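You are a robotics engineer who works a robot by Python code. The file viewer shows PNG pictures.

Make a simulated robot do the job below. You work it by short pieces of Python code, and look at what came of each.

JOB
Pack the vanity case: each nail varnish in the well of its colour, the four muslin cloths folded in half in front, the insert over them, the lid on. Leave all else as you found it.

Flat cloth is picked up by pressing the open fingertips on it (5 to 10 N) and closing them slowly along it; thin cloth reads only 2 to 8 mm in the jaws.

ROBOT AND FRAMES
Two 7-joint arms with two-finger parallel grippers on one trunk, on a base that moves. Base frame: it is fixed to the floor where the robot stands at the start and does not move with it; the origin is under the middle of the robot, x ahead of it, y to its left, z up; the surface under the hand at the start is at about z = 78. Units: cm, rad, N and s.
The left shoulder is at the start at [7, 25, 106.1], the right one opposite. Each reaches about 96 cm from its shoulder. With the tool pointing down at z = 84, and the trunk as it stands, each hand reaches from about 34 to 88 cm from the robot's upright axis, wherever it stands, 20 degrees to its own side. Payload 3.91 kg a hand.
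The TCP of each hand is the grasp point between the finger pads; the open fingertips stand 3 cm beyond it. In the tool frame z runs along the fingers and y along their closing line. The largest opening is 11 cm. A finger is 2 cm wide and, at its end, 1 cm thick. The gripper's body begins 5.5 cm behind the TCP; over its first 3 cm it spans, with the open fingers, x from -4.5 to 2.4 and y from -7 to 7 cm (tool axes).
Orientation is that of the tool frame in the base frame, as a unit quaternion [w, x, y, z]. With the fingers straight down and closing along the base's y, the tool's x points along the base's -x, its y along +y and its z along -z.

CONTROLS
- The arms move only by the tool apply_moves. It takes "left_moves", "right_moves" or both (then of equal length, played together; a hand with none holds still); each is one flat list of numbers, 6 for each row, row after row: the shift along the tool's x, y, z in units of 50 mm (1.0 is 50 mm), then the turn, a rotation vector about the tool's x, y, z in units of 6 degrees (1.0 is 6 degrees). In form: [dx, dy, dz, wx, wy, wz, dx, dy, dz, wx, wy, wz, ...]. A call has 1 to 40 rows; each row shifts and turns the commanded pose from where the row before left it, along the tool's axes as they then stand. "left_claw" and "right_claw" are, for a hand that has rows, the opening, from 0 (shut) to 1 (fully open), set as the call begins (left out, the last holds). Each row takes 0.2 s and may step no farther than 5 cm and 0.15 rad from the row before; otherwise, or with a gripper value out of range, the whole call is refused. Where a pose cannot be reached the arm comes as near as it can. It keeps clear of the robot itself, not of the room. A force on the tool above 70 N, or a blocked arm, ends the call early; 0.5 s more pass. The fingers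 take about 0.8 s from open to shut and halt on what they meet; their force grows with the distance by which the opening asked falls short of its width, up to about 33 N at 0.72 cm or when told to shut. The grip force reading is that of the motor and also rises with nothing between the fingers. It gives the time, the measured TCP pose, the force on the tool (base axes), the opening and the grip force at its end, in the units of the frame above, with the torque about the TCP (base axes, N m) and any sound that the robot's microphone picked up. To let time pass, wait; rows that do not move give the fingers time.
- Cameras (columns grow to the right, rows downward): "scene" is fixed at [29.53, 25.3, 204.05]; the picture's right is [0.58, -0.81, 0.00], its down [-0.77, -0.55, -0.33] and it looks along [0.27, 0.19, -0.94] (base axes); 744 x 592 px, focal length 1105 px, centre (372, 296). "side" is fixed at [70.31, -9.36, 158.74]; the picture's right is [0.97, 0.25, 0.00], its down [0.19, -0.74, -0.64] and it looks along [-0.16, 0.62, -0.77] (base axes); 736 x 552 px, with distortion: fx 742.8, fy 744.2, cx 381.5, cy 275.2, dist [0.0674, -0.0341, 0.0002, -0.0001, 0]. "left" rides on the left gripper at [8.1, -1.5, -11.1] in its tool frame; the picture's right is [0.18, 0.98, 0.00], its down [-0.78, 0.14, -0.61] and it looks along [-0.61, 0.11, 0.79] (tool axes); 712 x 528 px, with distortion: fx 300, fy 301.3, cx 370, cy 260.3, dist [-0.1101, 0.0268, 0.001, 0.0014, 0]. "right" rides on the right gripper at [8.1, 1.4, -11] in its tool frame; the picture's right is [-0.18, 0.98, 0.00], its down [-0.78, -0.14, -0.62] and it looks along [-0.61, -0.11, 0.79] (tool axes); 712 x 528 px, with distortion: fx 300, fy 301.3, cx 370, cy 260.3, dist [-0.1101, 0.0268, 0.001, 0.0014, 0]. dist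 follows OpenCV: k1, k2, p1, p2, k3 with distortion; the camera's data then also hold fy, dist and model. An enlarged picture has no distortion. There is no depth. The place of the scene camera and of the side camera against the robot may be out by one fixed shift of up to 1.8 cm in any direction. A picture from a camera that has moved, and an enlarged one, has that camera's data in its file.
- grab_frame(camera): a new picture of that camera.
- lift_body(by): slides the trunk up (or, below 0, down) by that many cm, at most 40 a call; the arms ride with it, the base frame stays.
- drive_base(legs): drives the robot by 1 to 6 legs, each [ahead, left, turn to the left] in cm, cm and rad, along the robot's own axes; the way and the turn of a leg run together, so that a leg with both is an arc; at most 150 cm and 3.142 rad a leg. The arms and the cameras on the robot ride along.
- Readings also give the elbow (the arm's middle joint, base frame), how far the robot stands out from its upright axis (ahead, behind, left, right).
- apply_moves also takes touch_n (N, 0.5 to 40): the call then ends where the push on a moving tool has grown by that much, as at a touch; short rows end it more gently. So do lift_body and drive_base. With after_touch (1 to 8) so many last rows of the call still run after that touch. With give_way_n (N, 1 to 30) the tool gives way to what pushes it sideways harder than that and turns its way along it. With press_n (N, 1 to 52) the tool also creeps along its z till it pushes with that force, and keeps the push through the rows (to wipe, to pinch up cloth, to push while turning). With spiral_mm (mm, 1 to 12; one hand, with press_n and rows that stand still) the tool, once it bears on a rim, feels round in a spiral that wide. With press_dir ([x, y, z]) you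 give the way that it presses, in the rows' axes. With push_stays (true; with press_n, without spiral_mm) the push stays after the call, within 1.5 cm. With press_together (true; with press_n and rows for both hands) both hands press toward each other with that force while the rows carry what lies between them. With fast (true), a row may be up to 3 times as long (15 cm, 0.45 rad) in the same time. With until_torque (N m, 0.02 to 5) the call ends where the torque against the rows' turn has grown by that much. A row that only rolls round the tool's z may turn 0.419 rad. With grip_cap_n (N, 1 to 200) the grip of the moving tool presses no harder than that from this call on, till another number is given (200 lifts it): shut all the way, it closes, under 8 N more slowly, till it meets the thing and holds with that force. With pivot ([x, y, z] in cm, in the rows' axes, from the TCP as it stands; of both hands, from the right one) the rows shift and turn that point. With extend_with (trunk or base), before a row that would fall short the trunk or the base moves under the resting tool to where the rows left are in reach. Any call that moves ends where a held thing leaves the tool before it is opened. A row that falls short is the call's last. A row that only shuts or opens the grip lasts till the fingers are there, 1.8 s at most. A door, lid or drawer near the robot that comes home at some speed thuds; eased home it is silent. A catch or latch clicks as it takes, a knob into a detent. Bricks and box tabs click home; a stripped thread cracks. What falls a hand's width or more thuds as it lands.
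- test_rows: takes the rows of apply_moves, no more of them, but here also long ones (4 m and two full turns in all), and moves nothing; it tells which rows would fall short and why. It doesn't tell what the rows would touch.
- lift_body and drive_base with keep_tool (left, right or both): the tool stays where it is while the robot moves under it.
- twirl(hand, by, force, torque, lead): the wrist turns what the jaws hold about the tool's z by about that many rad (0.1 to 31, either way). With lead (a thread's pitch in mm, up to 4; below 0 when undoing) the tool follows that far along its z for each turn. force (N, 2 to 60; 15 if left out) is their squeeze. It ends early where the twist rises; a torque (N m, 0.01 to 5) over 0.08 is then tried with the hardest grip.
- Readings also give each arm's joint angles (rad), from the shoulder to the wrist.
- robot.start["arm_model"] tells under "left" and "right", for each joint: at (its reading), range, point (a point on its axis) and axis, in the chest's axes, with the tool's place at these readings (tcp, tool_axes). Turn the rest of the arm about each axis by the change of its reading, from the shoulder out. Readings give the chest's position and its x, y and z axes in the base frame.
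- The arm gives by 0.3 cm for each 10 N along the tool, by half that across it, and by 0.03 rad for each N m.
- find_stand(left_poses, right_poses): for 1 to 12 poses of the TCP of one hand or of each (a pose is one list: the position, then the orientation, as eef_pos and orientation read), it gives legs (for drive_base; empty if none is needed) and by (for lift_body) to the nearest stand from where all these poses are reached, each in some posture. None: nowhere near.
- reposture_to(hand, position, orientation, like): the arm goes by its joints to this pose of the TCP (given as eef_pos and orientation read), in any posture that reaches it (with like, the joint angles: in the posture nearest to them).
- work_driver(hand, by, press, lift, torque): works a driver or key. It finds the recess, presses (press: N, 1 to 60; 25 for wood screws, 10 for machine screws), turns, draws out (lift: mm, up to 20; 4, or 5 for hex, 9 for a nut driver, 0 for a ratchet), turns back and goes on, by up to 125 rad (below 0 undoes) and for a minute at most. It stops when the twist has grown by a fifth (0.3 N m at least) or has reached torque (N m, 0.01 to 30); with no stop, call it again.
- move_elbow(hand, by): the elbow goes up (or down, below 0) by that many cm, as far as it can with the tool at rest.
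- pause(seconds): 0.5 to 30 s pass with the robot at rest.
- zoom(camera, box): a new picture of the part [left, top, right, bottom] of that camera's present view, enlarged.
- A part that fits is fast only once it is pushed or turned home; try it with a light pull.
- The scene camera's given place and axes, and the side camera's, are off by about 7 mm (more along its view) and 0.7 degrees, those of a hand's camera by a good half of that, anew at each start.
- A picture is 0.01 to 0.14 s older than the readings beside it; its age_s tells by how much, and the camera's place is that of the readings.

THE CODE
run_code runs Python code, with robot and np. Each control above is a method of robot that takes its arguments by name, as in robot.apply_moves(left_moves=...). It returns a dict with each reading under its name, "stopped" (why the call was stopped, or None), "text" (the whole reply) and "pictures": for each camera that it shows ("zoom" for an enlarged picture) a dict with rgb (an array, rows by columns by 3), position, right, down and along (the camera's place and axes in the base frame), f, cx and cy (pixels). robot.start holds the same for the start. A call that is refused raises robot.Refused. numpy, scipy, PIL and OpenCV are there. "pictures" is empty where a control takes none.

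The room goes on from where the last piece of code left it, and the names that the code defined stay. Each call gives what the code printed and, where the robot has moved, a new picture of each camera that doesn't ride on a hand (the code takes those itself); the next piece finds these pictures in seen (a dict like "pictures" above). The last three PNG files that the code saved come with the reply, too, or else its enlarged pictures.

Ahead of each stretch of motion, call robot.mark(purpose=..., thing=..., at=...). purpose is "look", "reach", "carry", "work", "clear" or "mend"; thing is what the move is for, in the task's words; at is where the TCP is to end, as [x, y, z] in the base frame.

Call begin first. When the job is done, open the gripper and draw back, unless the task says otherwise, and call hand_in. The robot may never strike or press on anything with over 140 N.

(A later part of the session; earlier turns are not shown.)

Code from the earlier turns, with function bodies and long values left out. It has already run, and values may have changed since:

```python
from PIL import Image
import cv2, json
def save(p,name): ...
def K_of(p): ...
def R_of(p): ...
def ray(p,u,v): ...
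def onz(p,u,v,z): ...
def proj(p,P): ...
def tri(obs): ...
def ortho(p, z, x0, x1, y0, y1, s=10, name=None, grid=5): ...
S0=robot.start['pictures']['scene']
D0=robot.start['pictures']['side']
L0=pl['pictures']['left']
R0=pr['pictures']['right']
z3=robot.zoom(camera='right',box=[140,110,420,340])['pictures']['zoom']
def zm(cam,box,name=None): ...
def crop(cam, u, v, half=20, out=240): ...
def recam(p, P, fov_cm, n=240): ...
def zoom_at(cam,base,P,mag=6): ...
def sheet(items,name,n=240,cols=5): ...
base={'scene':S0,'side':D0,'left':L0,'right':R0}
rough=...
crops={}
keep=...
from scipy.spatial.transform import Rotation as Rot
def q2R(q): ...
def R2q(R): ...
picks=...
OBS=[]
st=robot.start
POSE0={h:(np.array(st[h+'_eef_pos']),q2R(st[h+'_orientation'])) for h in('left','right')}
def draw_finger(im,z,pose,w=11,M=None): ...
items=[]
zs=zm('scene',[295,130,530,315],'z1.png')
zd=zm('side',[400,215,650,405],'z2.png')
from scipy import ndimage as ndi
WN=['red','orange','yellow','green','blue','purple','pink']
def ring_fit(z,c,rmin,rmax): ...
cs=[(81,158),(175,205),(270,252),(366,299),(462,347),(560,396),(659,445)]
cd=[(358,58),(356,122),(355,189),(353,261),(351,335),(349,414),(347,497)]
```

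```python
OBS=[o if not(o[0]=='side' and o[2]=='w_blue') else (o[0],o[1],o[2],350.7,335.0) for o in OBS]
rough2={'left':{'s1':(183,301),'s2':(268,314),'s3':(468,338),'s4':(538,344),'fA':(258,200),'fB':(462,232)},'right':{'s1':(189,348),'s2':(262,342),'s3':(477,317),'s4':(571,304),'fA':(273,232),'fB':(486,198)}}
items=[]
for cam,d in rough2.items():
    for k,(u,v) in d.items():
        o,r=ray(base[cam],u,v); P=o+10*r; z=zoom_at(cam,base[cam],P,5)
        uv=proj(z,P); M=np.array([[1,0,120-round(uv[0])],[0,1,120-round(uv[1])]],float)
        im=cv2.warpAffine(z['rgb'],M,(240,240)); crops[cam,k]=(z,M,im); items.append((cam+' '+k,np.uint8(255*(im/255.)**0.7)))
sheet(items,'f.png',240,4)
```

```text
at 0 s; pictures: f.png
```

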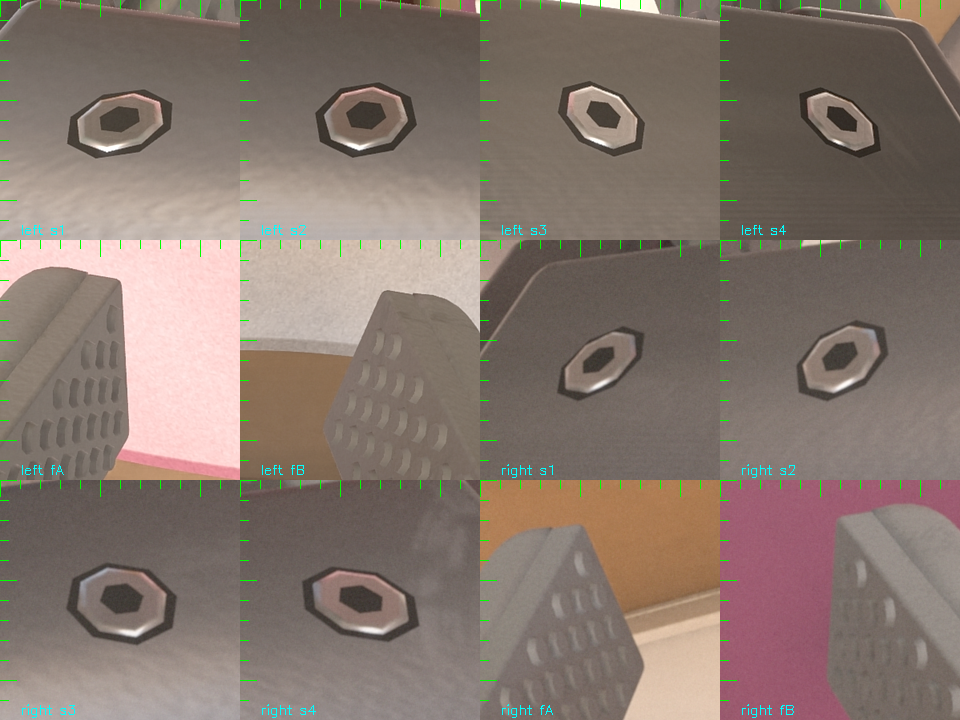

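```python
from scipy.optimize import least_squares
tp={'left':{'s1':(120,119),'s2':(366,115),'s3':(602,114),'s4':(842,118),'fA1':(122,279,'fA'),'fA2':(129,433,'fA'),'fB1':(383,289,'fB'),'fB2':(323,431,'fB')},
'right':{'s1':(598,359),'s2':(840,356),'s3':(122,599),'s4':(361,599),'fA1':(583,523,'fA'),'fA2':(645,667,'fA'),'fB1':(837,517,'fB'),'fB2':(828,679,'fB')}}
TOBS=[] # (cam, pic, hand, name, u, v)
for cam,d in tp.items():
    for k,t in d.items():
        z,M,_=crops[cam,t[2] if len(t)>2 else k]
        TOBS.append((cam,z,cam,k,t[0]%240-M[0,2],t[1]%240-M[1,2]))
# side camera sees left finger +1: inner face tip corners ; sheet f.png (300 tiles)
z,M,_=crops['side','leftf1']; TOBS.append(('side',z,'left','fB1',353%300-M[0,2],505%300-M[1,2])); TOBS.append(('side',z,'left','fB2',450%300-M[0,2],521%300-M[1,2]))
def corr_fixed(p,c):
    q=dict(p); dR=Rot.from_rotvec(c[3:]).as_matrix(); q['position']=p['position']+c[:3]
    for k in('right','down','along'): q[k]=dR@p[k]
    return q
def corr_hand(p,pose,c,e=np.zeros(6)):
    # c: camera error in tool frame, e: arm pose error in base frame
    P,R=pose; q=dict(p); dR=R@Rot.from_rotvec(c[3:]).as_matrix()@R.T; eR=Rot.from_rotvec(e[3:]).as_matrix()
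    q['position']=P+e[:3]+eR@(p['position']+R@c[:3]-P)
    for k in('right','down','along'): q[k]=eR@dR@p[k]
    return q
names=sorted({o[2] for o in OBS})
def init_pt(n):
    ob=[(o[1],o[3],o[4]) for o in OBS if o[2]==n]
    if len(ob)>1: return tri(ob)[0]
    return onz(*ob[0],85 if n.startswith('cap') else 82 if n[:2] in('w_','kn') else 78.2)
X0=np.array([init_pt(n) for n in names])
def toolpt(k,g):
    sx,sz,y1,y2,fx,fy,fz=g
    return np.array({'s1':(sx,-y2,sz),'s2':(sx,-y1,sz),'s3':(sx,y1,sz),'s4':(sx,y2,sz),'fA1':(fx,-fy,fz),'fA2':(-fx,-fy,fz),'fB1':(fx,fy,fz),'fB2':(-fx,fy,fz)}[k])
def unpack(x):
    C={c:x[6*i:6*i+6] for i,c in enumerate(['scene','side','left','right'])}; E={'left':x[24:30],'right':x[30:36]}
    return C,E,x[36:43],x[43:46],x[46:].reshape(-1,3)
def res(x):
    C,E,g,sh,X=unpack(x); r=[]; PT=dict(zip(names,X))
    def cam_of(c,p): return corr_fixed(p,C[c]) if c in('scene','side') else corr_hand(p,POSE0[c],C[c],E[c])
    for c,p,n,u,v in OBS: r+=list((proj(cam_of(c,p),PT[n])-[u,v])/(0.7 if n[:2]=='w_' else 2.0))
    for c,p,h,n,u,v in TOBS:
        P,R=POSE0[h]; W=P+E[h][:3]+Rot.from_rotvec(E[h][3:]).as_matrix()@R@toolpt(n,g)
        r+=list((proj(cam_of(c,p),W)-[u,v])/(1.5 if n[0]=='s' else 3))
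    for c in('scene','side'): r+=list((C[c][:3]-sh)/0.6)+list(C[c][3:]/0.009)
    r+=list(sh/0.9)
    for c in('left','right'): r+=list(C[c][:3]/0.3)+list(C[c][3:]/0.005)+list(E[c][:3]/0.22)+list(E[c][3:]/0.005)
    r+=[(g[4]-1)/0.1,(g[5]-5.5)/0.04,(g[6]-3)/0.05]
    for grp,s in[([n for n in names if n[0] in'wpbg' and n[1] in'FN'],0.05),([n for n in names if n[:2]=='w_'],0.01),([n for n in names if n[:3]=='cap'],0.02),([n for n in names if n[0]=='o'],0.02),([n for n in names if n[:3]=='lip'],0.02),([n for n in names if n[:3]=='lid'],0.03)]:
        zz=np.array([PT[n][2] for n in grp]); r+=list((zz-zz.mean())/s)
    r.append((PT['knob'][2]-PT['lidNL'][2]-1.8)/1)
    return np.array(r)
x0=np.concatenate([np.zeros(36),[2.4,-6.5,2.5,5,1,5.5,3],np.zeros(3),X0.ravel()])
sol=least_squares(res,x0,x_scale='jac'); C,E,G,sh,X=unpack(sol.x); PT=dict(zip(names,X))
np.set_printoptions(precision=3,suppress=True,linewidth=150)
print('cost',sol.cost,len(sol.fun)-len(x0)); print(C);print(E);print(G,sh)
for n in names: print(n,PT[n].round(2))
print(sol.fun[:2*len(OBS)+2*len(TOBS)].round(1))
```

```text
cost 16.849378237344144 94
{'scene': array([-0.757,  0.705, -0.885,  0.002,  0.002, -0.006]), 'side': array([ 0.225,  1.239, -1.014,  0.001,  0.001, -0.003]), 'left': array([-0.031,  0.385, -0.161, -0.003, -0.003, -0.002]), 'right': array([-0.4  , -0.425,  0.267,  0.001,  0.001,  0.001])}
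{'left': array([ 0.143, -0.116,  0.179,  0.001, -0.002, -0.004]), 'right': array([-0.13 ,  0.068, -0.133, -0.002,  0.   ,  0.007])}
[ 2.439 -6.454  2.487  4.536  0.975  5.572  2.995] [-0.218  0.795 -0.777]
bFL [51.76 17.84 78.07]
bFR [54.77 -6.96 78.08]
capB [53.78 74.19 85.13]
capG [60.29 -3.35 85.13]
capO [64.61 74.06 85.13]
capP [ 65.14 -21.29  85.13]
capR [ 59.04 -12.2   85.13]
capY [69.73 74.72 85.13]
gFL [ 55.95 -11.15  78.08]
gFR [ 57.54 -35.87  78.08]
knob [66.42 16.73 84.46]
lidFL [76.83 33.59 82.66]
lidNL [51.97 30.64 82.66]
lidNR [55.73 -0.13 82.66]
lipFL [74.9  67.14 84.63]
lipFR [78.23 37.78 84.62]
lipNL [51.57 64.47 84.63]
lipNR [54.9  35.13 84.63]
oFL [75.56 67.92 83.96]
oFR [79.07 37.13 83.97]
oNL [50.7  65.08 83.97]
oNR [54.24 34.32 83.97]
pFL [48.86 45.82 78.09]
pFR [50.96 20.88 78.08]
pNL [23.59 43.97 78.08]
wFL [44.76 74.76 78.08]
wFR [48.18 49.99 78.09]
wNR [22.99 46.87 78.08]
w_blue [73.57 48.05 82.98]
w_green [73.1  52.08 82.97]
w_orange [72.18 60.15 82.97]
w_pink [74.49 39.98 82.98]
w_purple [74.03 44.03 82.98]
w_red [71.72 64.18 82.97]
w_yellow [72.64 56.12 82.97]
[-0.  -0.3 -0.  -0.1 -0.1  0.1 -0.1  0.2  0.3 -0.5 -0.  -0.5 -0.3  0.6  0.1  0.3  0.2  0.1 -0.1  0.1 -0.2 -0.   0.3 -1.  -0.1 -0.4  0.  -0.  -0.1
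  0.1  0.3  0.3 -0.1  0.5 -0.1  0.2 -0.3 -0.  -0.   0.4  0.  -0.   0.1 -0.2 -0.  -0.  -0.6 -0.1 -0.4  0.3  0.7  0.1  0.2 -0.3 -0.1  0.2  0.1  0.1
  0.1  0.3 -0.5  0.  -0.3  0.3 -0.  -0.1  0.1  0.   0.2 -0.5  0.5 -0.1  0.2  0.1 -0.2 -0.1  0.3  0.  -0.2 -0.3 -0.2  0.1  0.4  0.4 -0.1 -0.1 -0.1
  0.1  0.3  0.2 -0.   0.  -0.   0.  -0.   0.  -0.2 -0.4  0.1  0.1  0.   0.   0.   0.  -0.   0.   0.1  0.  -0.  -0.2  0.1  0.  -0.  -0.2  0.1  0.1
  0.1 -0.2  0.1  0.1  0.1 -0.1 -0.   0.1  0.1  0.  -0.4 -0.1  0.   0.5 -0.   0.   0.1 -0.1 -0.1 -0.2  0.2  0.  -0.1  0.3 -0.2  0.3  0.3  1.2  0.1
 -0.  -0.3 -1.1 -0.2  0.2  0.2 -0.1 -0.1 -0.2  0.1  0.3 -0.1 -0.2  0.3 -0.7  0.   0.1 -0.5  0.7  0.1 -0.4 -0.7  0.2]
at 0 s; pictures: none, as the robot has not moved
```

```python
def fix(p,cam): return corr_fixed(p,C[cam])
def fixh(p,h,pose,e=None): return corr_hand(p,pose,C[h],np.zeros(6) if e is None else e)
YAW=np.radians(6.5); CO=np.mean([PT[k] for k in('oFL','oFR','oNL','oNR')],0); CO[2]=0
RT=Rot.from_euler('z',YAW).as_matrix()
def T2B(u,v,z): return CO+RT@np.array([u,v,z],float)
def B2T(P): return (np.asarray(P,float)-CO)@RT
for n in names: print(n,B2T(PT[n]).round(2),end='; ')
print()
zsF=fix(zs,'scene'); zdF=fix(zd,'side')
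print('well dia',[round(82.6/zsF['f']*np.dot(PT['w_yellow']-zsF['position'],zsF['along']),2), round(70/zdF['f']*np.dot(PT['w_yellow']-zdF['position'],zdF['along']),2)])
b1=fix(zm('side',[450,150,550,225],'z1.png'),'side')
b2=fix(zm('side',[370,185,520,290],'z2.png'),'side')
b3=fix(zm('scene',[200,165,340,325],'z3.png'),'scene')
```

```text
bFL [-16.81 -31.57  78.07]; bFR [-16.63 -56.55  78.08]; capB [-8.43 24.18 85.13]; capG [-10.74 -53.59  85.13]; capO [ 2.32 22.84 85.13]; capP [ -7.95 -71.97  85.13]; capR [-12.98 -62.24  85.13]; capY [ 7.48 22.9  85.13]; gFL [-15.94 -60.85  78.08]; gFR [-17.15 -85.59  78.08]; knob [ -2.37 -34.34  84.46]; lidFL [  9.87 -18.76  82.66]; lidNL [-15.16 -18.88  82.66]; lidNR [-14.91 -49.88  82.66]; lipFL [11.75 14.79 84.63]; lipFR [ 11.74 -14.75  84.62]; lipNL [-11.73  14.78  84.63]; lipNR [-11.74 -14.75  84.63]; oFL [12.5  15.49 83.96]; oFR [ 12.51 -15.5   83.97]; oNL [-12.52  15.48  83.97]; oNR [-12.49 -15.48  83.97]; pFL [-16.53  -3.44  78.09]; pFR [-17.26 -28.46  78.08]; pNL [-41.85  -2.42  78.08]; wFL [-17.33  25.77  78.08]; wFR [-16.73   0.77  78.09]; wNR [-42.12   0.53  78.08]; w_blue [ 8.27 -4.03 82.98]; w_green [ 8.27  0.03 82.97]; w_orange [ 8.26  8.15 82.97]; w_pink [  8.28 -12.15  82.98]; w_purple [ 8.27 -8.08 82.98]; w_red [ 8.26 12.21 82.97]; w_yellow [ 8.26  4.09 82.97]; 
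well dia [np.float64(3.09), np.float64(3.14)]
at 0 s; pictures: z1.png, z2.png, z3.png
```

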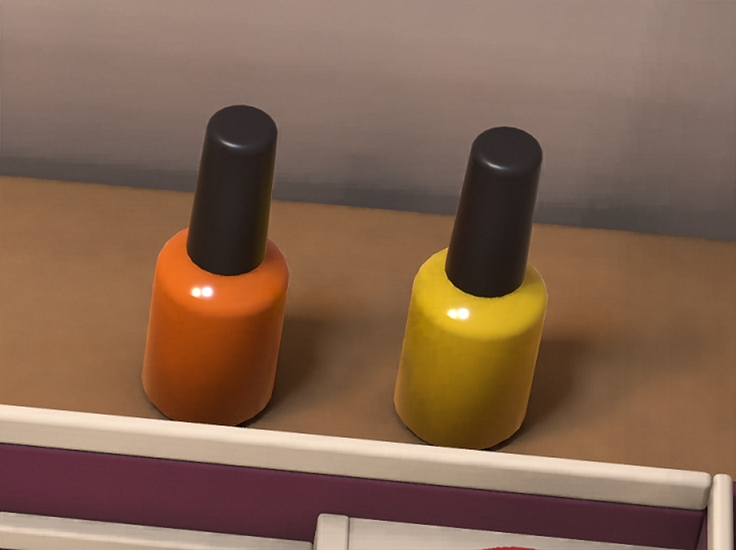

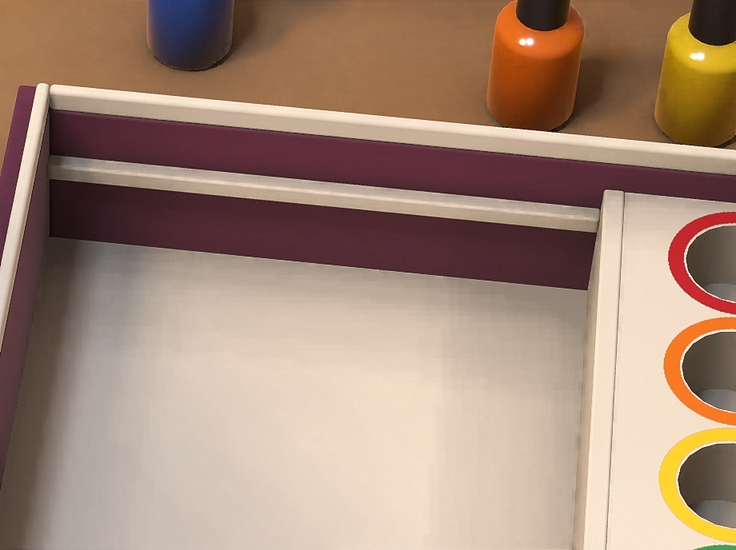

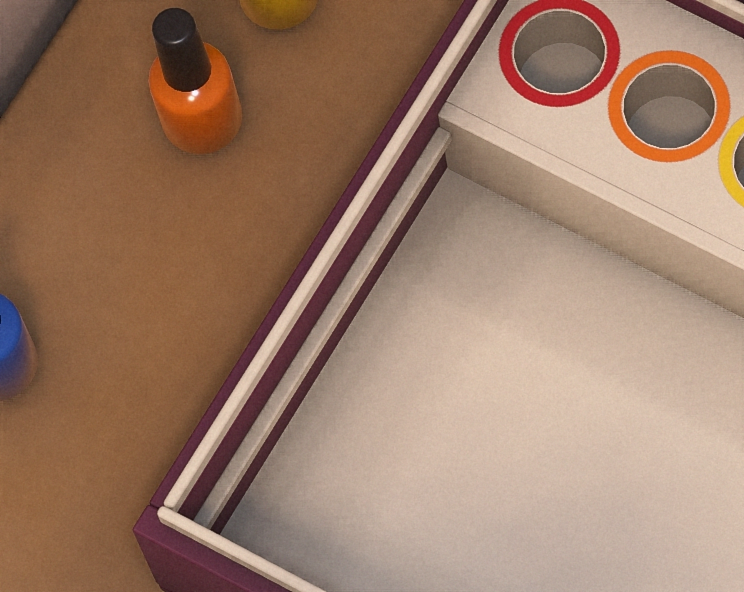

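```python
def onplaneT(p,u,v,axis,val):
    o,r=ray(p,u,v); oT=B2T(o); rT=r@RT; return oT+rT*(val-oT[axis])/rT[axis]
d=np.dot(PT['capO']-[0,0,5]-b1['position'],b1['along']); print('body dia',133*d/b1['f'],'cap',70*(d-3.5)/b1['f'],79*(d-2)/b1['f'])
for zz in (77.95,80,81,81.5,82,85.13): print(zz,proj(b1,[*PT['capO'][:2],zz]).round(0))
print('front floor corner',onplaneT(b2,50,236,1,14.6),onplaneT(b2,50,236,0,-11.6))
print('ledge at wall',onplaneT(b2,50,155,1,14.6),onplaneT(b2,50,166,0,-11.6),onplaneT(b2,50,179,0,-11.6))
print('divider',onplaneT(b2,604,190,1,14.6),onplaneT(b2,624,192,1,14.6),onplaneT(b2,588,289,1,14.6))
print('tri floor/div',B2T(tri([(b2,588,289),(b3,447,167)])[0]), B2T(tri([(b2,604,190),(b3,439,117)])[0]), B2T(tri([(b2,598,217),(b3,450,135)])[0]))
print('lip inner corner',onplaneT(b2,50,108,2,83.97))
# well floor
for zz in (78.5,79,79.5,80):
    print(zz,proj(b3,T2B(8.27+1.5*0.85,8.15+1.5*0.5,zz)).round(0))
R0F=fixh(R0,'right',POSE0['right'],E['right']); L0F=fixh(L0,'left',POSE0['left'],E['left'])
z3F=fixh(z3,'right',POSE0['right'],E['right'])
li=fixh(zm('left',[0,250,130,370],'z1.png'),'left',POSE0['left'],E['left'])
ri=fixh(zm('right',[155,205,395,335],'z2.png'),'right',POSE0['right'],E['right'])
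for zz in(79.5,80,80.5): print(zz,[B2T(onz(z3F,*uv,zz)).round(2) for uv in[(143,365),(527,262),(594,431),(377,402)]])
for uv in[(230,156),(556,181)]: print('wall',B2T(onz(fix(D0,'side'),*uv,77.95)))
for uv in[(567,540),(143,250),(10,500)]: print('edge',B2T(onz(fix(D0,'side'),*uv,77.95)))
for uv in[(0,96),(100,224),(150,288)]: print('rwall',B2T(onz(R0F,*uv,77.95)))
for uv in[(712,70),(600,273)]: print('lwall',B2T(onz(L0F,*uv,77.95)))
```

```text
body dia 2.7109142145207747 cap 1.3820284720229576 1.5813711744833592
77.95 [205. 388.]
80 [215. 316.]
81 [220. 280.]
81.5 [222. 262.]
82 [225. 243.]
85.13 [241. 126.]
front floor corner [-11.513  14.6    78.72 ] [-11.6    15.219  78.06 ]
ledge at wall [-11.507  14.6    82.135] [-11.6    15.257  81.006] [-11.6    15.25   80.468]
divider [ 4.426 14.6   82.908] [ 4.994 14.6   82.906] [ 4.433 14.6   78.748]
tri floor/div [ 4.427 14.53  78.823] [ 4.389 14.447 83.039] [ 4.292 14.039 82.322]
lip inner corner [-11.514  14.672  83.97 ]
78.5 [671. 121.]
79 [670. 115.]
79.5 [670. 109.]
80 [670. 102.]
79.5 [array([ -3.1 , -80.49,  79.5 ]), array([ -3.22, -51.99,  79.5 ]), array([ 12.32, -51.91,  79.5 ]), array([  4.82, -66.41,  79.5 ])]
80 [array([ -3.37, -79.95,  80.  ]), array([ -3.49, -51.87,  80.  ]), array([ 11.83, -51.79,  80.  ]), array([  4.43, -66.08,  80.  ])]
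80.5 [array([ -3.64, -79.42,  80.5 ]), array([ -3.76, -51.75,  80.5 ]), array([ 11.33, -51.67,  80.5 ]), array([  4.04, -65.75,  80.5 ])]
wall [-37.79   28.102  77.95 ]
wall [14.116 29.299 77.95 ]
edge [ 14.455 -27.164  77.95 ]
edge [-44.704   6.684  77.95 ]
edge [-46.387 -30.828  77.95 ]
rwall [-30.229 -85.857  77.95 ]
rwall [-13.219 -88.606  77.95 ]
rwall [ -0.175 -90.235  77.95 ]
lwall [-37.635  26.769  77.95 ]
lwall [-11.288  29.551  77.95 ]
at 0 s; pictures: z1.png, z2.png
```

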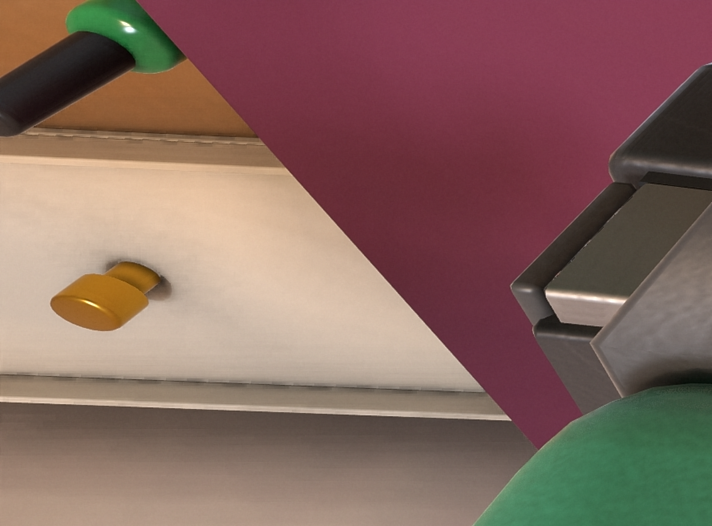

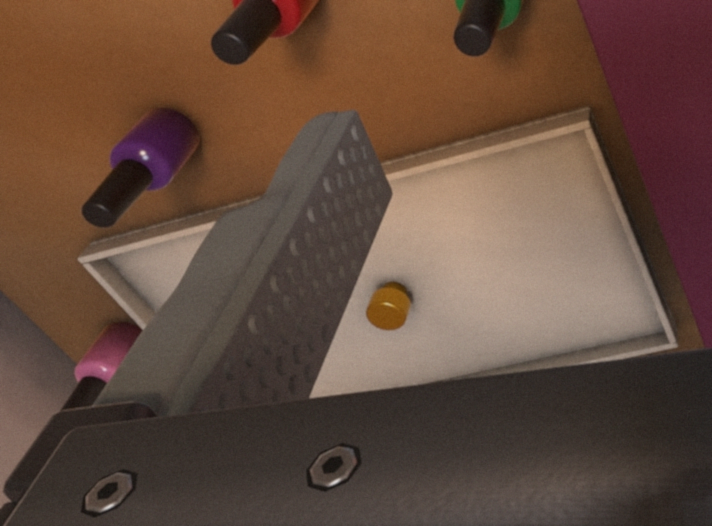

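```python
AM=robot.start['arm_model']
def fk(h,q):
    m=AM[h]; R=np.eye(3); t=np.zeros(3); pts=[];axs=[]
    for i in range(7):
        p=R@np.array(m['point'][i])+t; a=R@np.array(m['axis'][i]); a=a/np.linalg.norm(a)
        pts.append(p); axs.append(a)
        Ri=Rot.from_rotvec(a*(q[i]-m['at'][i])).as_matrix(); R=Ri@R; t=Ri@(t-p)+p
    Rt=np.array(m['tool_axes']).T; U,_,Vt=np.linalg.svd(Rt); Rt=U@Vt
    return R@np.array(m['tcp'])+t, R@Rt, np.array(pts), np.array(axs)
def chest_of(r): return np.array(r['chest position']), np.array(r['chest axes']).T
cp,cR=chest_of(st)
for h in('left','right'):
    p,R,pts,ax=fk(h,st[h+'_joint angles']); print(h,cp+cR@p,st[h+'_eef_pos'],cp+cR@pts[3]); print(fk(h,np.zeros(7))[:2])
RDOWN=np.diag([-1.,1,-1])
def ori(yaw_deg,tilt_deg=0,roll_deg=0):
    # yaw about world z from table axes (0: camera toward the robot, closing along v); tilt: fingertips lean away from the camera side; roll: about tool x
    return Rot.from_euler('z',YAW+np.radians(yaw_deg)).as_matrix()@RDOWN@Rot.from_euler('y',-np.radians(tilt_deg)).as_matrix()@Rot.from_euler('x',np.radians(roll_deg)).as_matrix()
print(ori(0,20)[:,2])
def rows_from(p0,R0_,poses):
    out=[];p,R=np.array(p0,float),R0_
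    for P,Q in poses:
        out+=list(R.T@(P-p)/5)+list(Rot.from_matrix(R.T@Q).as_rotvec()/np.radians(6)); p,R=P,Q
    return [float(x) for x in out]
Ry=ori(30,22); 
r=robot.test_rows(left_moves=rows_from(*POSE0['left'],[(np.array([PT['capY'][0],PT['capY'][1],86]),Ry)]))
print(r)
r=robot.find_stand(left_poses=[[69.7,74.7,86]+R2q(Ry)]); print(r)
print(B2T([0,0,0]), onplaneT(fix(D0,'side'),140,172,1,29.5), onplaneT(fix(D0,'side'),125,140,1,29.5))
zm('side',[60,100,220,260],'z1.png'); zm('side',[0,440,150,552],'z2.png'); zm('scene',[0,420,220,592],'z3.png');
```

```text
left [36.897 40.788 99.394] [37.23, 40.91, 99.19] [ 10.294  64.79  109.185]
(array([  6.951,  24.977, -95.91 ]), array([[-1.   , -0.   ,  0.003],
       [-0.   ,  1.   ,  0.002],
       [-0.003,  0.002, -1.   ]]))
right [ 55.766   3.83  103.291] [56.1, 4.0, 103.06] [ 45.101 -31.342 116.651]
(array([  6.989, -25.014, -95.997]), array([[-1.   , -0.   ,  0.003],
       [-0.   ,  1.   ,  0.002],
       [-0.003,  0.002, -1.   ]]))
[ 0.34   0.039 -0.94 ]
{'stopped': None, 'text': 'every row is in reach', 'every row is in reach': '', 'pictures': {}}
{'stopped': None, 'text': 'legs: [[7.5, 7.5, 0.0]]\nby: 0.0', 'legs': [[7.5, 7.5, 0.0]], 'by': 0.0, 'pictures': {}}
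[-70.261 -43.439   0.   ] [-54.974  29.5    71.061] [-55.693  29.5    77.926]
at 0 s; pictures: scene, side, z1.png, z2.png, z3.png
```

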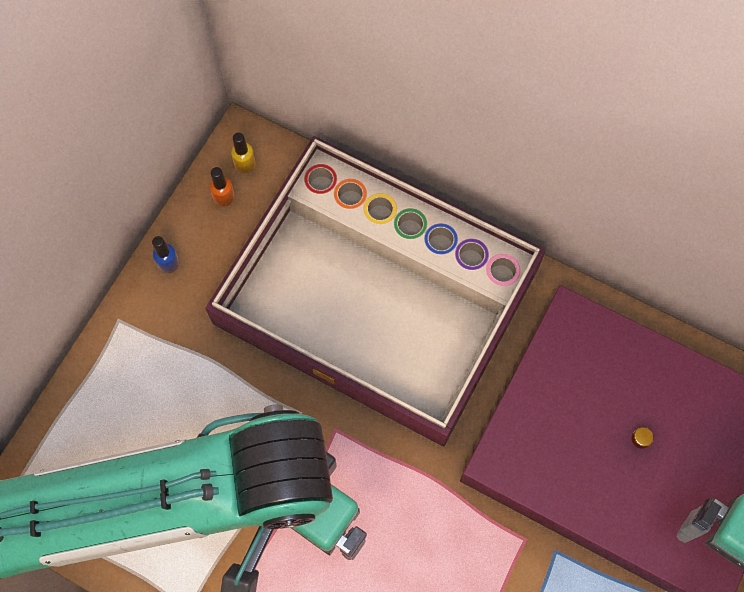

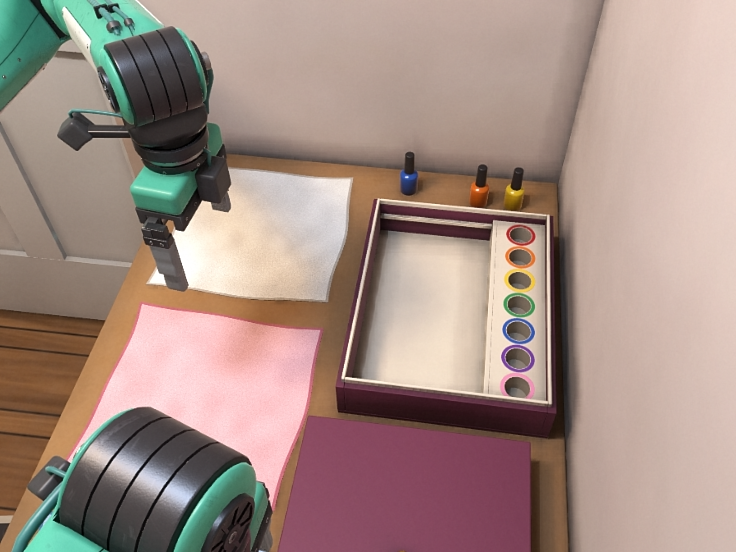

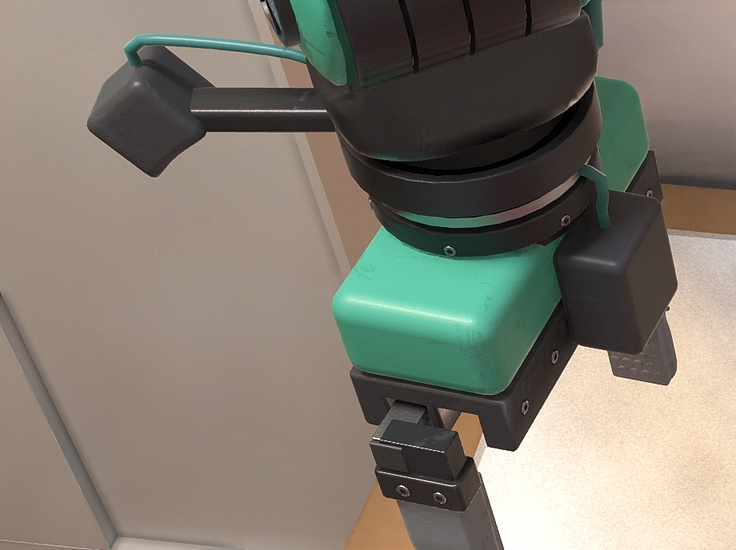

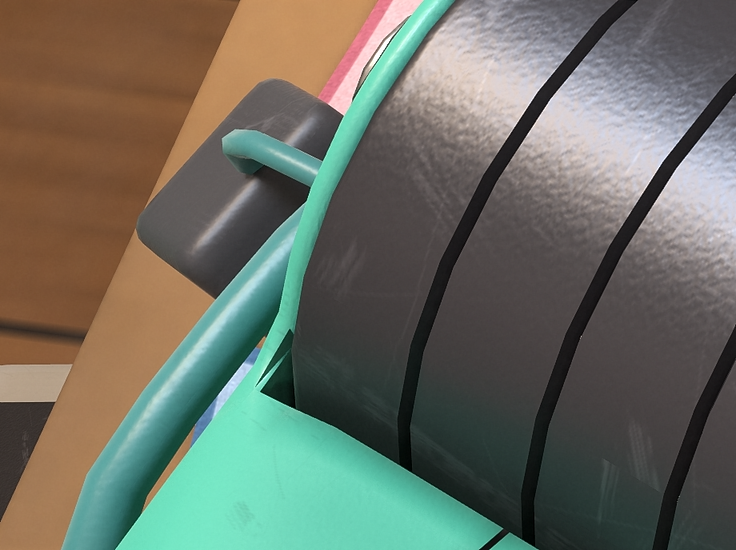

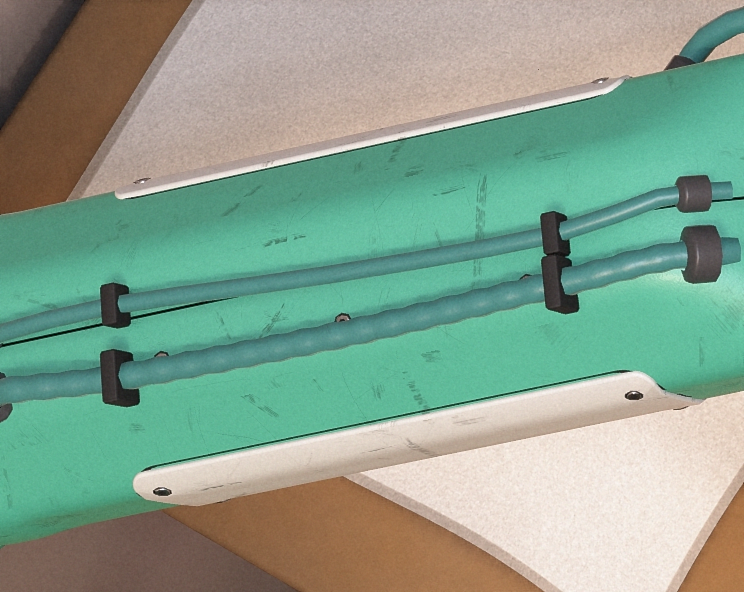

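```python
ST=dict(robot.start); LOG=[]
def upd(r):
    for k,v in r.items():
        if k not in('pictures','text','stopped'): ST[k]=v
    LOG.append({k:v for k,v in r.items() if k!='pictures'}); return r
def pose(h): return np.array(ST[h+'_eef_pos'],float),q2R(ST[h+'_orientation'])
def brief(r,hs=('left','right')):
    print('stopped:',r.get('stopped'),'t',r.get('t'))
    for h in hs: print(' ',h,'T',B2T(ST[h+'_eef_pos']).round(2),'F',ST[h+'_contact_force'],'w',ST[h+'_gripper_width'],'g',ST[h+'_gripper_force'],'elbowT',B2T(ST[h+'_elbow']).round(1),'q',ST[h+'_joint angles'])
def plan(W,rad=4,v=20,w=0.6,ramp=0.5,start=None):
    # W: {hand:[(P,R),...]} same length; returns {hand:[(P,R) per row]}
    hs=list(W); Wp={h:[(start[h] if start else pose(h))]+list(W[h]) for h in hs}; n=len(Wp[hs[0]])
    Ps={h:np.array([p for p,_ in Wp[h]],float) for h in hs}; Qs={}
    for h in hs:
        q=Rot.from_matrix(np.array([R for _,R in Wp[h]])).as_quat()
        for i in range(1,n):
            if q[i]@q[i-1]<0: q[i]=-q[i]
        Qs[h]=q
    L=[max(max(np.linalg.norm(Ps[h][i+1]-Ps[h][i]) for h in hs),1e-3) for i in range(n-1)]
    rad=[rad]*n if np.isscalar(rad) else [0]+list(rad)+[0]
    vs=[v]*(n-1) if np.isscalar(v) else list(v)
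    I=np.eye(n); pts=[I[0]]; cur=I[0]
    for i in range(1,n):
        if i<n-1:
            a=min(1.0 if i==1 else 0.5,rad[i]/L[i-1]); b=min(1.0 if i==n-2 else 0.5,rad[i]/L[i])
            A=I[i]*(1-a)+I[i-1]*a; B=I[i]*(1-b)+I[i+1]*b
        else: A=B=I[i]
        for t in np.linspace(0,1,60)[1:]: pts.append(cur*(1-t)+A*t)
        if i<n-1:
            for t in np.linspace(0,1,40)[1:]: pts.append((1-t)**2*A+2*t*(1-t)*I[i]+t*t*B)
        cur=B
    Wt=np.array(pts); seg=np.clip((Wt@np.arange(n))[1:]-1e-6,0,n-1.0001); vv=np.array(vs)[seg.astype(int)]
    dt=np.zeros(len(Wt)-1)
    for h in hs:
        P=Wt@Ps[h]; Rr=Rot.from_quat(Wt@Qs[h])
        dt=np.maximum(dt,np.maximum(np.linalg.norm(np.diff(P,axis=0),axis=1)/vv,(Rr[:-1].inv()*Rr[1:]).magnitude()/w))
    tau=np.concatenate([[0],np.cumsum(dt+1e-9)]); T0=tau[-1]; rp=min(ramp,T0) ; T=T0+rp
    N=max(1,int(np.ceil(T/0.2-1e-6))); t=np.linspace(0,T,N+1)[1:]
    s=np.where(t<rp,t*t/(2*rp),np.where(t>T-rp,T0-(T-t)**2/(2*rp),t-rp/2)) if rp>0 else t
    Wi=np.stack([np.interp(s,tau,Wt[:,j]) for j in range(n)],1)
    return {h:list(zip(Wi@Ps[h],Rot.from_quat(Wi@Qs[h]).as_matrix())) for h in hs}
def go(W,claw=None,rad=4,v=20,w=0.6,ramp=0.5,hold=0,pre=0,**kw):
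    pl=plan(W,rad,v,w,ramp); a={}
    for h in pl:
        a[h+'_moves']=[0.]*6*pre+rows_from(*pose(h),pl[h])+[0.]*6*hold
        assert len(a[h+'_moves'])<=240,len(a[h+'_moves'])/6
    for h,c in (claw or {}).items():
        a[h+'_claw']=float(np.clip(c/11,0,1))
        if h+'_moves' not in a: a[h+'_moves']=[0.]*len(a[list(pl)[0]+'_moves'])
    return upd(robot.apply_moves(**a,**kw))
def grip(claw,n=1,**kw):
    a={}
    for h,c in claw.items(): a[h+'_moves']=[0.]*6*n; a[h+'_claw']=float(np.clip(c/11,0,1))
    return upd(robot.apply_moves(**a,**kw))
def test(W,**k):
    pl=plan(W,**k); r=robot.test_rows(**{h+'_moves':rows_from(*pose(h),pl[h]) for h in pl}); print(len(pl[list(pl)[0]]),'rows:',r['text']); return pl
def mark(p,t,at): robot.mark(purpose=p,thing=t,at=[round(float(x),1) for x in at])
def jac(h,q):
    p,R,pts,ax=fk(h,q); return p,R,np.vstack([np.cross(ax,p-pts).T/30,ax.T]),pts,ax
def ik(h,q,P,Rg,chest,it=30,null=None):
    cp,cR=chest; Pc=cR.T@(P-cp); Rc=cR.T@Rg; q=np.array(q,float); lim=np.array(AM[h]['range'])
    for _ in range(it):
        p,R,J,_,_=jac(h,q); e=np.concatenate([(Pc-p)/30,Rot.from_matrix(Rc@R.T).as_rotvec()])
        if np.abs(e).max()<2e-4: break
        free=np.ones(7)
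        for _ in range(3):
            Jf=J*free; dq=Jf.T@np.linalg.solve(Jf@Jf.T+1e-4*np.eye(6),e)
            bad=((q<=lim[:,0]+0.031)&(dq<0))|((q>=lim[:,1]-0.031)&(dq>0))
            if not bad.any(): break
            free[bad]=0
        q=np.clip(q+dq*min(1,0.3/max(1e-9,np.abs(dq).max())),lim[:,0]+0.03,lim[:,1]-0.03)
    return q,np.abs(e).max()
def boxpts(x,y,z): return [[a,b,c] for a in x for b in y for c in z]
def handpts(h,w=4):
    s=-1 if h=='left' else 1
    return np.array(boxpts((-2.5,2.5),(-6.3,6.3),(-5.5,-10.5))+boxpts((-4.6,),(-2,2),(-5.5,-11))+boxpts((7,10.8),(s*1.5-1.8,s*1.5+1.8),(-10,-14))+boxpts((-1,1),(-w/2-1,w/2+1),(3,))+boxpts((-1.1,1.1),(-w/2-1.9,w/2+1.9),(0.3,-5.5)))
def walld(X):
    T=B2T(X); u,v=T[...,0],T[...,1]; f=np.maximum(-55.5-u,0)
    return np.minimum(np.minimum(np.hypot(f,np.maximum(29.3-v,0)),np.hypot(f,np.maximum(v+90.2,0))),np.minimum(14.3-u,44-v))
def clear(h,q,chest,w=4):
    cp,cR=chest; p,R,pts,ax=fk(h,q); Wd=lambda X:cp+X@cR.T
    S,El,Wr=Wd(pts[1]),Wd(pts[3]),Wd(pts[5]); t=np.linspace(0,1,8)[:,None]
    up=S+(El-S)*t; fo=El+(Wr-El)*t; rad=np.linspace(6.8,5.0,8)
    drum=np.array([Wr+s*2*(cR@ax[5]) for s in(-1,1)])
    hp=Wd(p+handpts(h,w)@R.T)
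    return dict(arm=min((walld(up)-6.8).min(),(walld(fo)-rad).min()),wrist=(walld(drum)-5).min(),hand=walld(hp).min(),low=(fo[:,2]-rad).min(),elbow=B2T(El))
def sim(pl,q0=None,chest=None,w=4,show=True):
    out={}
    for h in pl:
        q=np.array(q0[h] if q0 else ST[h+'_joint angles']); ch=chest or chest_of(ST); m={};em=0
        for P,R in pl[h]:
            q,e=ik(h,q,P,R,ch); em=max(em,e); c=clear(h,q,ch,w)
            for k in('arm','wrist','hand','low'): m[k]=min(m.get(k,1e9),c[k])
        out[h]=q
        if show: print(h,'err %.3f'%em,{k:round(float(x),1) for k,x in m.items()},'elbow',c['elbow'].round(1),'q',q.round(2))
    return out
# body size from the hand picture
for uv in[(582,383),(566,346),(637,495),(30,480)]:
    o,r=ray(L0F,*uv); P,R=POSE0['left']; ot=R.T@(o-P-E['left'][:3]); rt=R.T@r; print(uv,(ot+rt*(2.44-ot[0])/rt[0]).round(2))
GOFF=1.8
def tcp_for(top,R,dz=0): return np.array(top)+[0,0,-1.1+dz]-GOFF*R[:,2]
Rb=ori(65,20); Hb=tcp_for(PT['capB'],Rb,3.6)
pl=test({'left':[(Hb+T2B(-1,-2,3)-CO,Rb),(Hb,Rb)]},rad=6); sim(pl,w=6)
```

```text
(582, 383) [ 2.44  5.26 -7.58]
(566, 346) [ 2.44  5.42 -6.45]
(637, 495) [ 2.44  5.08 -9.9 ]
(30, 480) [  2.44  -5.06 -10.08]
14 rows: every row is in reach
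left err 0.000 {'arm': 2.3, 'wrist': 4.7, 'hand': 2.2, 'low': 99.4} elbow [-48.3  18.4 111.1] q [ 2.31  1.37 -2.44  1.4   1.39 -1.34  1.26]
at 0 s; pictures: scene, side
```

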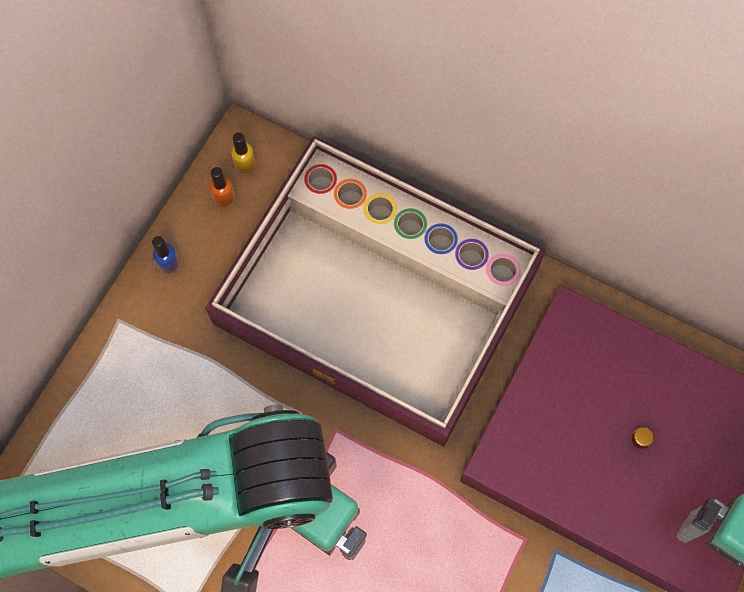

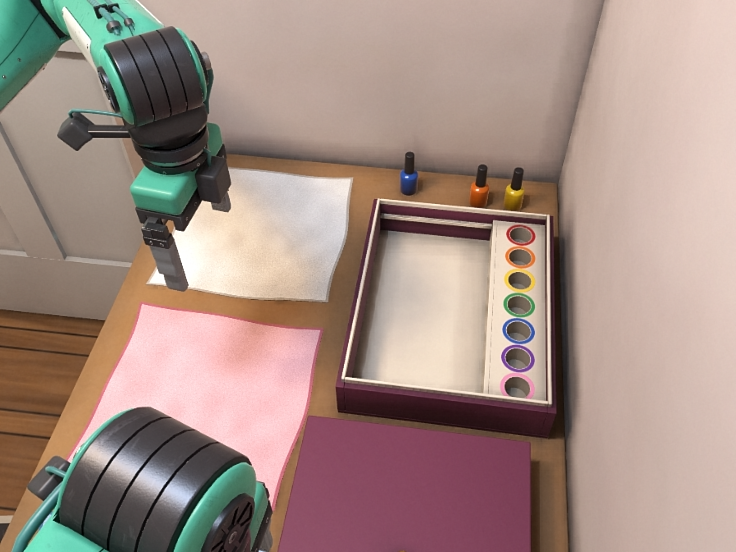

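```python
mark('reach','blue nail varnish',tcp_for(PT['capB'],Rb))
r=go({'left':[(Hb+T2B(-1,-2,3)-CO,Rb),(Hb,Rb)]},claw={'left':3.8},rad=6); brief(r); print(r['text']); print('aim',Hb)
def hpic(h,name=None,box=None):
    p=zm(h,box) if box is not None else robot.grab_frame(camera=h)['pictures'][h]
    if name: save(p,name)
    return fixh(p,h,pose(h))
def hzoom(h,P,mag,name=None):
    full=hpic(h); uv=proj(full,P); w=712/mag/2; hh=528/mag/2
    u=np.clip(uv[0],w,712-w); v=np.clip(uv[1],hh,528-hh)
    return hpic(h,name,[u-w,v-hh,u+w,v+hh])
def fzoom(cam,P,mag,name=None):
    z=zoom_at(cam,fix(base[cam],cam),P,mag)
    if name: save(z,name)
    return fix(z,cam)
a=hpic('left','z1.png'); zb1=hzoom('left',PT['capB']-[0,0,3],4,'z2.png'); sb1=fzoom('side',PT['capB']-[0,0,1],6,'z3.png')
```

```text
stopped: None t 3.9
  left T [-8.89 23.61 89.48] F [-0.4, 0.3, 0.1] w 3.83 g 0.1 elbowT [-49.   18.9 108.8] q [2.08, 1.424, -2.121, 1.421, 1.316, -1.422, 1.255]
  right T [-14.07 -45.79 103.07] F [-0.3, 0.1, 0.1] w 10.99 g 0.0 elbowT [-29.  -79.6 116.7] q [1.84, 0.209, -1.499, 1.511, -1.316, 1.703, -1.806]
t: 3.9
left_eef_pos: [53.39, 73.57, 89.48]
left_orientation: [0.139, -0.576, 0.799, 0.102]
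left_contact_force: [-0.4, 0.3, 0.1]
left_wrist_torque: [-0.03, -0.04, -0.03]
left_gripper_width: 3.83
left_gripper_force: 0.1
left_joint angles: [2.08, 1.424, -2.121, 1.421, 1.316, -1.422, 1.255]
left_elbow: [14.1, 64.31, 108.81]
right_eef_pos: [56.1, 4.03, 103.07]
right_orientation: [0.0, 0.003, 1.0, 0.002]
right_contact_force: [-0.3, 0.1, 0.1]
right_wrist_torque: [-0.01, -0.04, 0.0]
right_gripper_width: 10.99
right_gripper_force: 0.0
right_joint angles: [1.84, 0.209, -1.499, 1.511, -1.316, 1.703, -1.806]
right_elbow: [45.09, -31.3, 116.69]
left joints allow a turn about the tool's z of: [4.189, -1.745]
trunk travel left (down, up): [-49.6, 44.4]
robot x, y, heading: [-0.36, -0.26, -0.001]
stands out: [61.0, 29.0, 76.0, 38.0]
chest position: [0.36, 0.23, 106.05]
chest axes: [[1.0, -0.0001, -0.0035], [0.0, 1.0, -0.0022], [0.0035, 0.0022, 1.0]]
aim [53.583 73.603 89.319]
at 4 s; pictures: scene, side, z1.png, z2.png, z3.png
```

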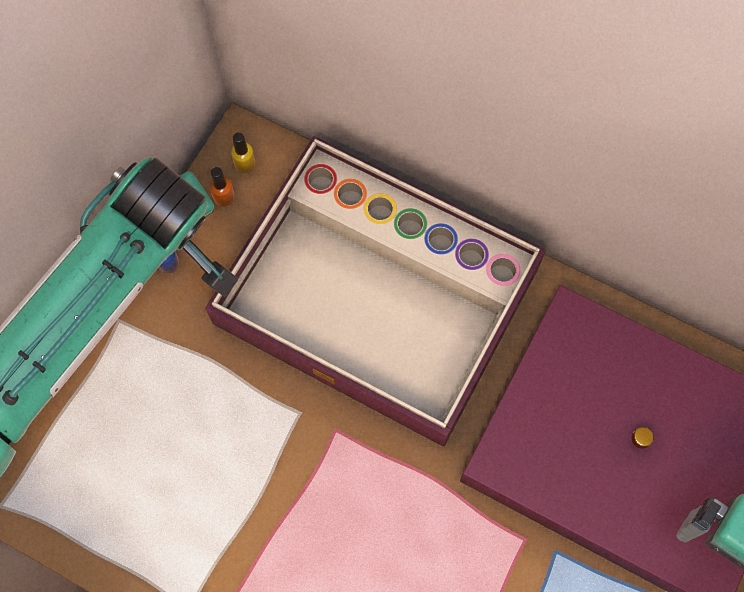

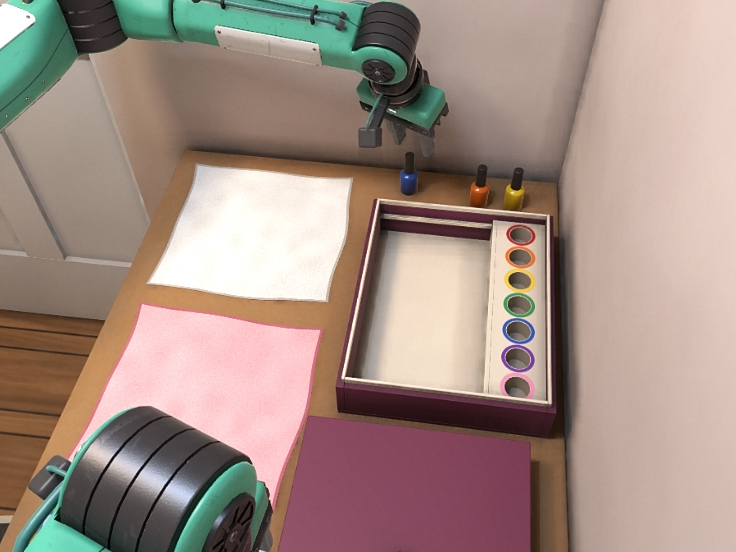

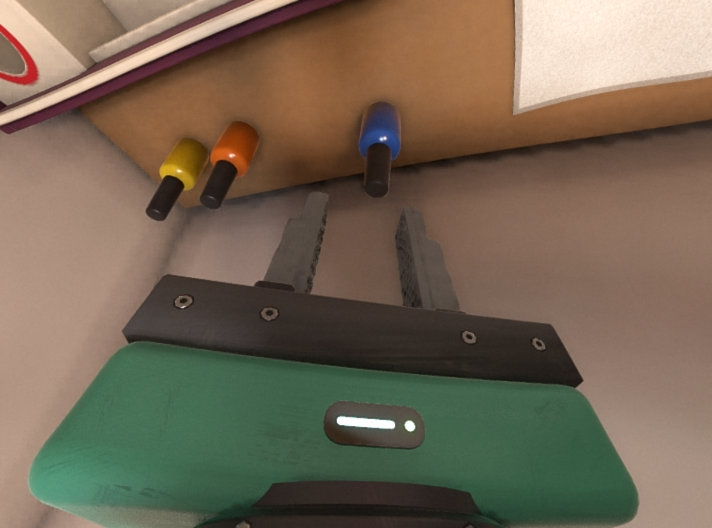

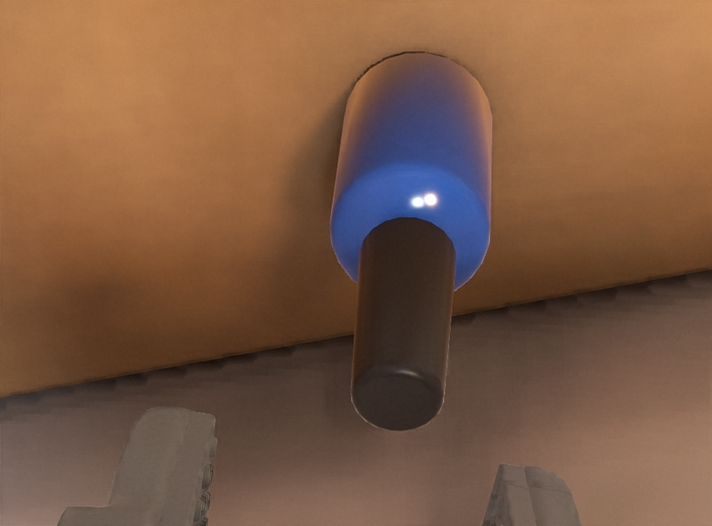

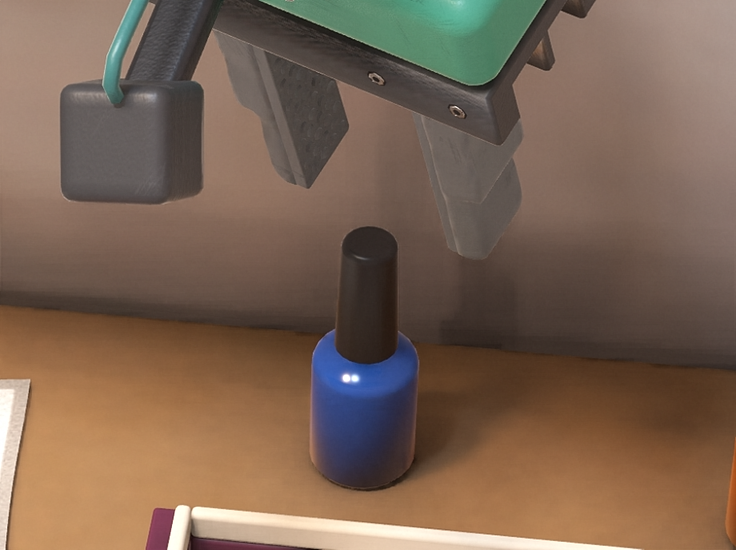

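```python
from scipy.spatial import ConvexHull
BP=dict(rb=1.35,hb=3.45,hc=4.1,r1=0.79,r2=0.69,ht=7.18)
def circ(base_,ax,h,r,n=72):
    e1=np.cross(ax,[0,1,0.]); e1/=np.linalg.norm(e1); e2=np.cross(ax,e1); a=np.linspace(0,2*np.pi,n,endpoint=False)
    return base_+ax*h+r*(np.cos(a)[:,None]*e1+np.sin(a)[:,None]*e2),np.cos(a)[:,None]*e1+np.sin(a)[:,None]*e2
def bottle_pts(p,b,ax,bp,held=False):
    # 3D points on the visible outline and their outward 3D directions, with part labels
    cam=np.array(p['position']); out=[]
    def side(h,r):
        c=b+ax*h; d=cam-c; d=d-ax*(d@ax); D=np.linalg.norm(d); d/=D; t=np.cross(ax,d); ca=r/D; sa=np.sqrt(1-ca*ca)
        return [(c+r*(ca*d+s*sa*t),ca*d+s*sa*t) for s in(-1,1)],d,t
    for h in np.linspace(0.4,bp['hb']-0.3,14):
        for P,n in side(h,bp['rb'])[0]: out.append((P,n,0))
    _,d,t=side(0,1)
    for a in np.linspace(-1.2,1.2,17):
        n=np.cos(a)*d+np.sin(a)*t; out.append((b+ax*0.08+n*(bp['rb']-0.03),n-ax*0.5,1))
    for a in np.linspace(-1.1,1.1,13):
        n=np.cos(a)*d+np.sin(a)*t; out.append((b+ax*bp['hc']+n*bp['r1'],n-ax*0.5,2))
    for h in np.linspace(bp['hc']+0.2,(bp['hc']+0.8) if held else bp['ht']-0.3,4 if held else 12):
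        r=bp['r1']+(bp['r2']-bp['r1'])*(h-bp['hc'])/(bp['ht']-bp['hc'])
        for P,n in side(h,r)[0]: out.append((P,n,3))
    for a in np.linspace(-0.9,0.9,9):
        n=-np.cos(a)*d+np.sin(a)*t; out.append((b+ax*(bp['ht']-0.05)+n*(bp['r2']-0.03),n+ax*0.5,4))
    return np.array([o[0] for o in out]),np.array([o[1] for o in out]),np.array([o[2] for o in out])
def outline2d(p,P,N,lab):
    uv=proj(p,P); n=proj(p,P+0.02*N)-uv; n/=np.linalg.norm(n,axis=1)[:,None]+1e-9
    for k in(1,2,4):
        i=np.nonzero(lab==k)[0]
        if len(i)>2:
            t=np.gradient(uv[i],axis=0); m=np.stack([t[:,1],-t[:,0]],1); m/=np.linalg.norm(m,axis=1)[:,None]+1e-9; n[i]=m*np.sign((m*n[i]).sum(1))[:,None]
    return uv,n
def labimg(p):
    if '_lab' not in p: p['_lab']=cv2.GaussianBlur(cv2.cvtColor(p['rgb'],cv2.COLOR_RGB2LAB).astype(np.float32),(0,0),0.9)
    return p['_lab']
def find_edges(p,uv,n,rng):
    im=labimg(p); s=np.arange(-rng,rng+0.01,0.5); X=uv[:,None,:]+s[None,:,None]*n[:,None,:]
    v=np.stack([ndi.map_coordinates(im[...,c],[X[...,1],X[...,0]],order=1,mode='nearest') for c in range(3)],-1)
    g=np.linalg.norm(np.gradient(v,axis=1),axis=2); g=g*np.exp(-0.5*(s/(rng*0.9))**2)
    i=g.argmax(1); H,W=im.shape[:2]; ok=(uv[:,0]>2)&(uv[:,0]<W-3)&(uv[:,1]>2)&(uv[:,1]<H-3)
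    return uv+s[i][:,None]*n,np.minimum(g.max(1)/1.5,1)*ok
def axis_of(t): a=np.array([t[0],t[1],1.]); return a/np.linalg.norm(a)
def fit_bottle(pics,b0,t0=(0,0),free_tilt=False,held=False,sz=0.3,rngs=(25,14,7,4,3),draw=None,skip=(),ret=False):
    x=np.array([*b0,*t0],float); x0=x.copy()
    for rng in rngs:
        tg=[]
        for p in pics:
            P,N,lab=bottle_pts(p,x[:3],axis_of(x[3:]),BP,held); uv,n=outline2d(p,P,N,lab); e,w=find_edges(p,uv,n,rng)
            w=w*~np.isin(lab,skip); tg.append((e,n,w))
        def f(x):
            r=[]
            for p,(e,n,w) in zip(pics,tg): r+=list(w*((proj(p,bottle_pts(p,x[:3],axis_of(x[3:]),BP,held)[0])-e)*n).sum(1))
            return np.array(r+[(x[2]-x0[2])/sz]+list((x[3:]-x0[3:])/(0.03 if free_tilt else 1e-4)))
        s=least_squares(f,x,loss='soft_l1' if rng>5 else 'cauchy',f_scale=max(0.7,rng/8),x_scale=[1,1,1,.1,.1]); x=s.x
    if draw:
        ims=[]
        for p in pics:
            im=p['rgb'].copy()
            for u in proj(p,bottle_pts(p,x[:3],axis_of(x[3:]),BP,held)[0]): cv2.circle(im,tuple(np.round(u*16).astype(int)),16,(0,255,0),-1,cv2.LINE_AA,4)
            ims.append(cv2.copyMakeBorder(im,0,600-im.shape[0],0,0,0))
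        Image.fromarray(np.hstack(ims)).save(draw)
    return x[:3],x[3:],round(float(np.median(np.abs(s.fun))),2)
b0=PT['capB']-[0,0,7.18]
print('prior',b0)
print('hand',fit_bottle([zb1],b0,draw='z1.png')); print('side',fit_bottle([sb1],b0,sz=0.01,draw='z2.png'))
```

```text
prior [53.779 74.187 77.947]
hand (array([53.814, 74.523, 77.402]), array([-0.,  0.]), 0.26)
side (array([53.779, 74.189, 77.948]), array([-0.,  0.]), 0.89)
at 4 s; pictures: z1.png, z2.png
```

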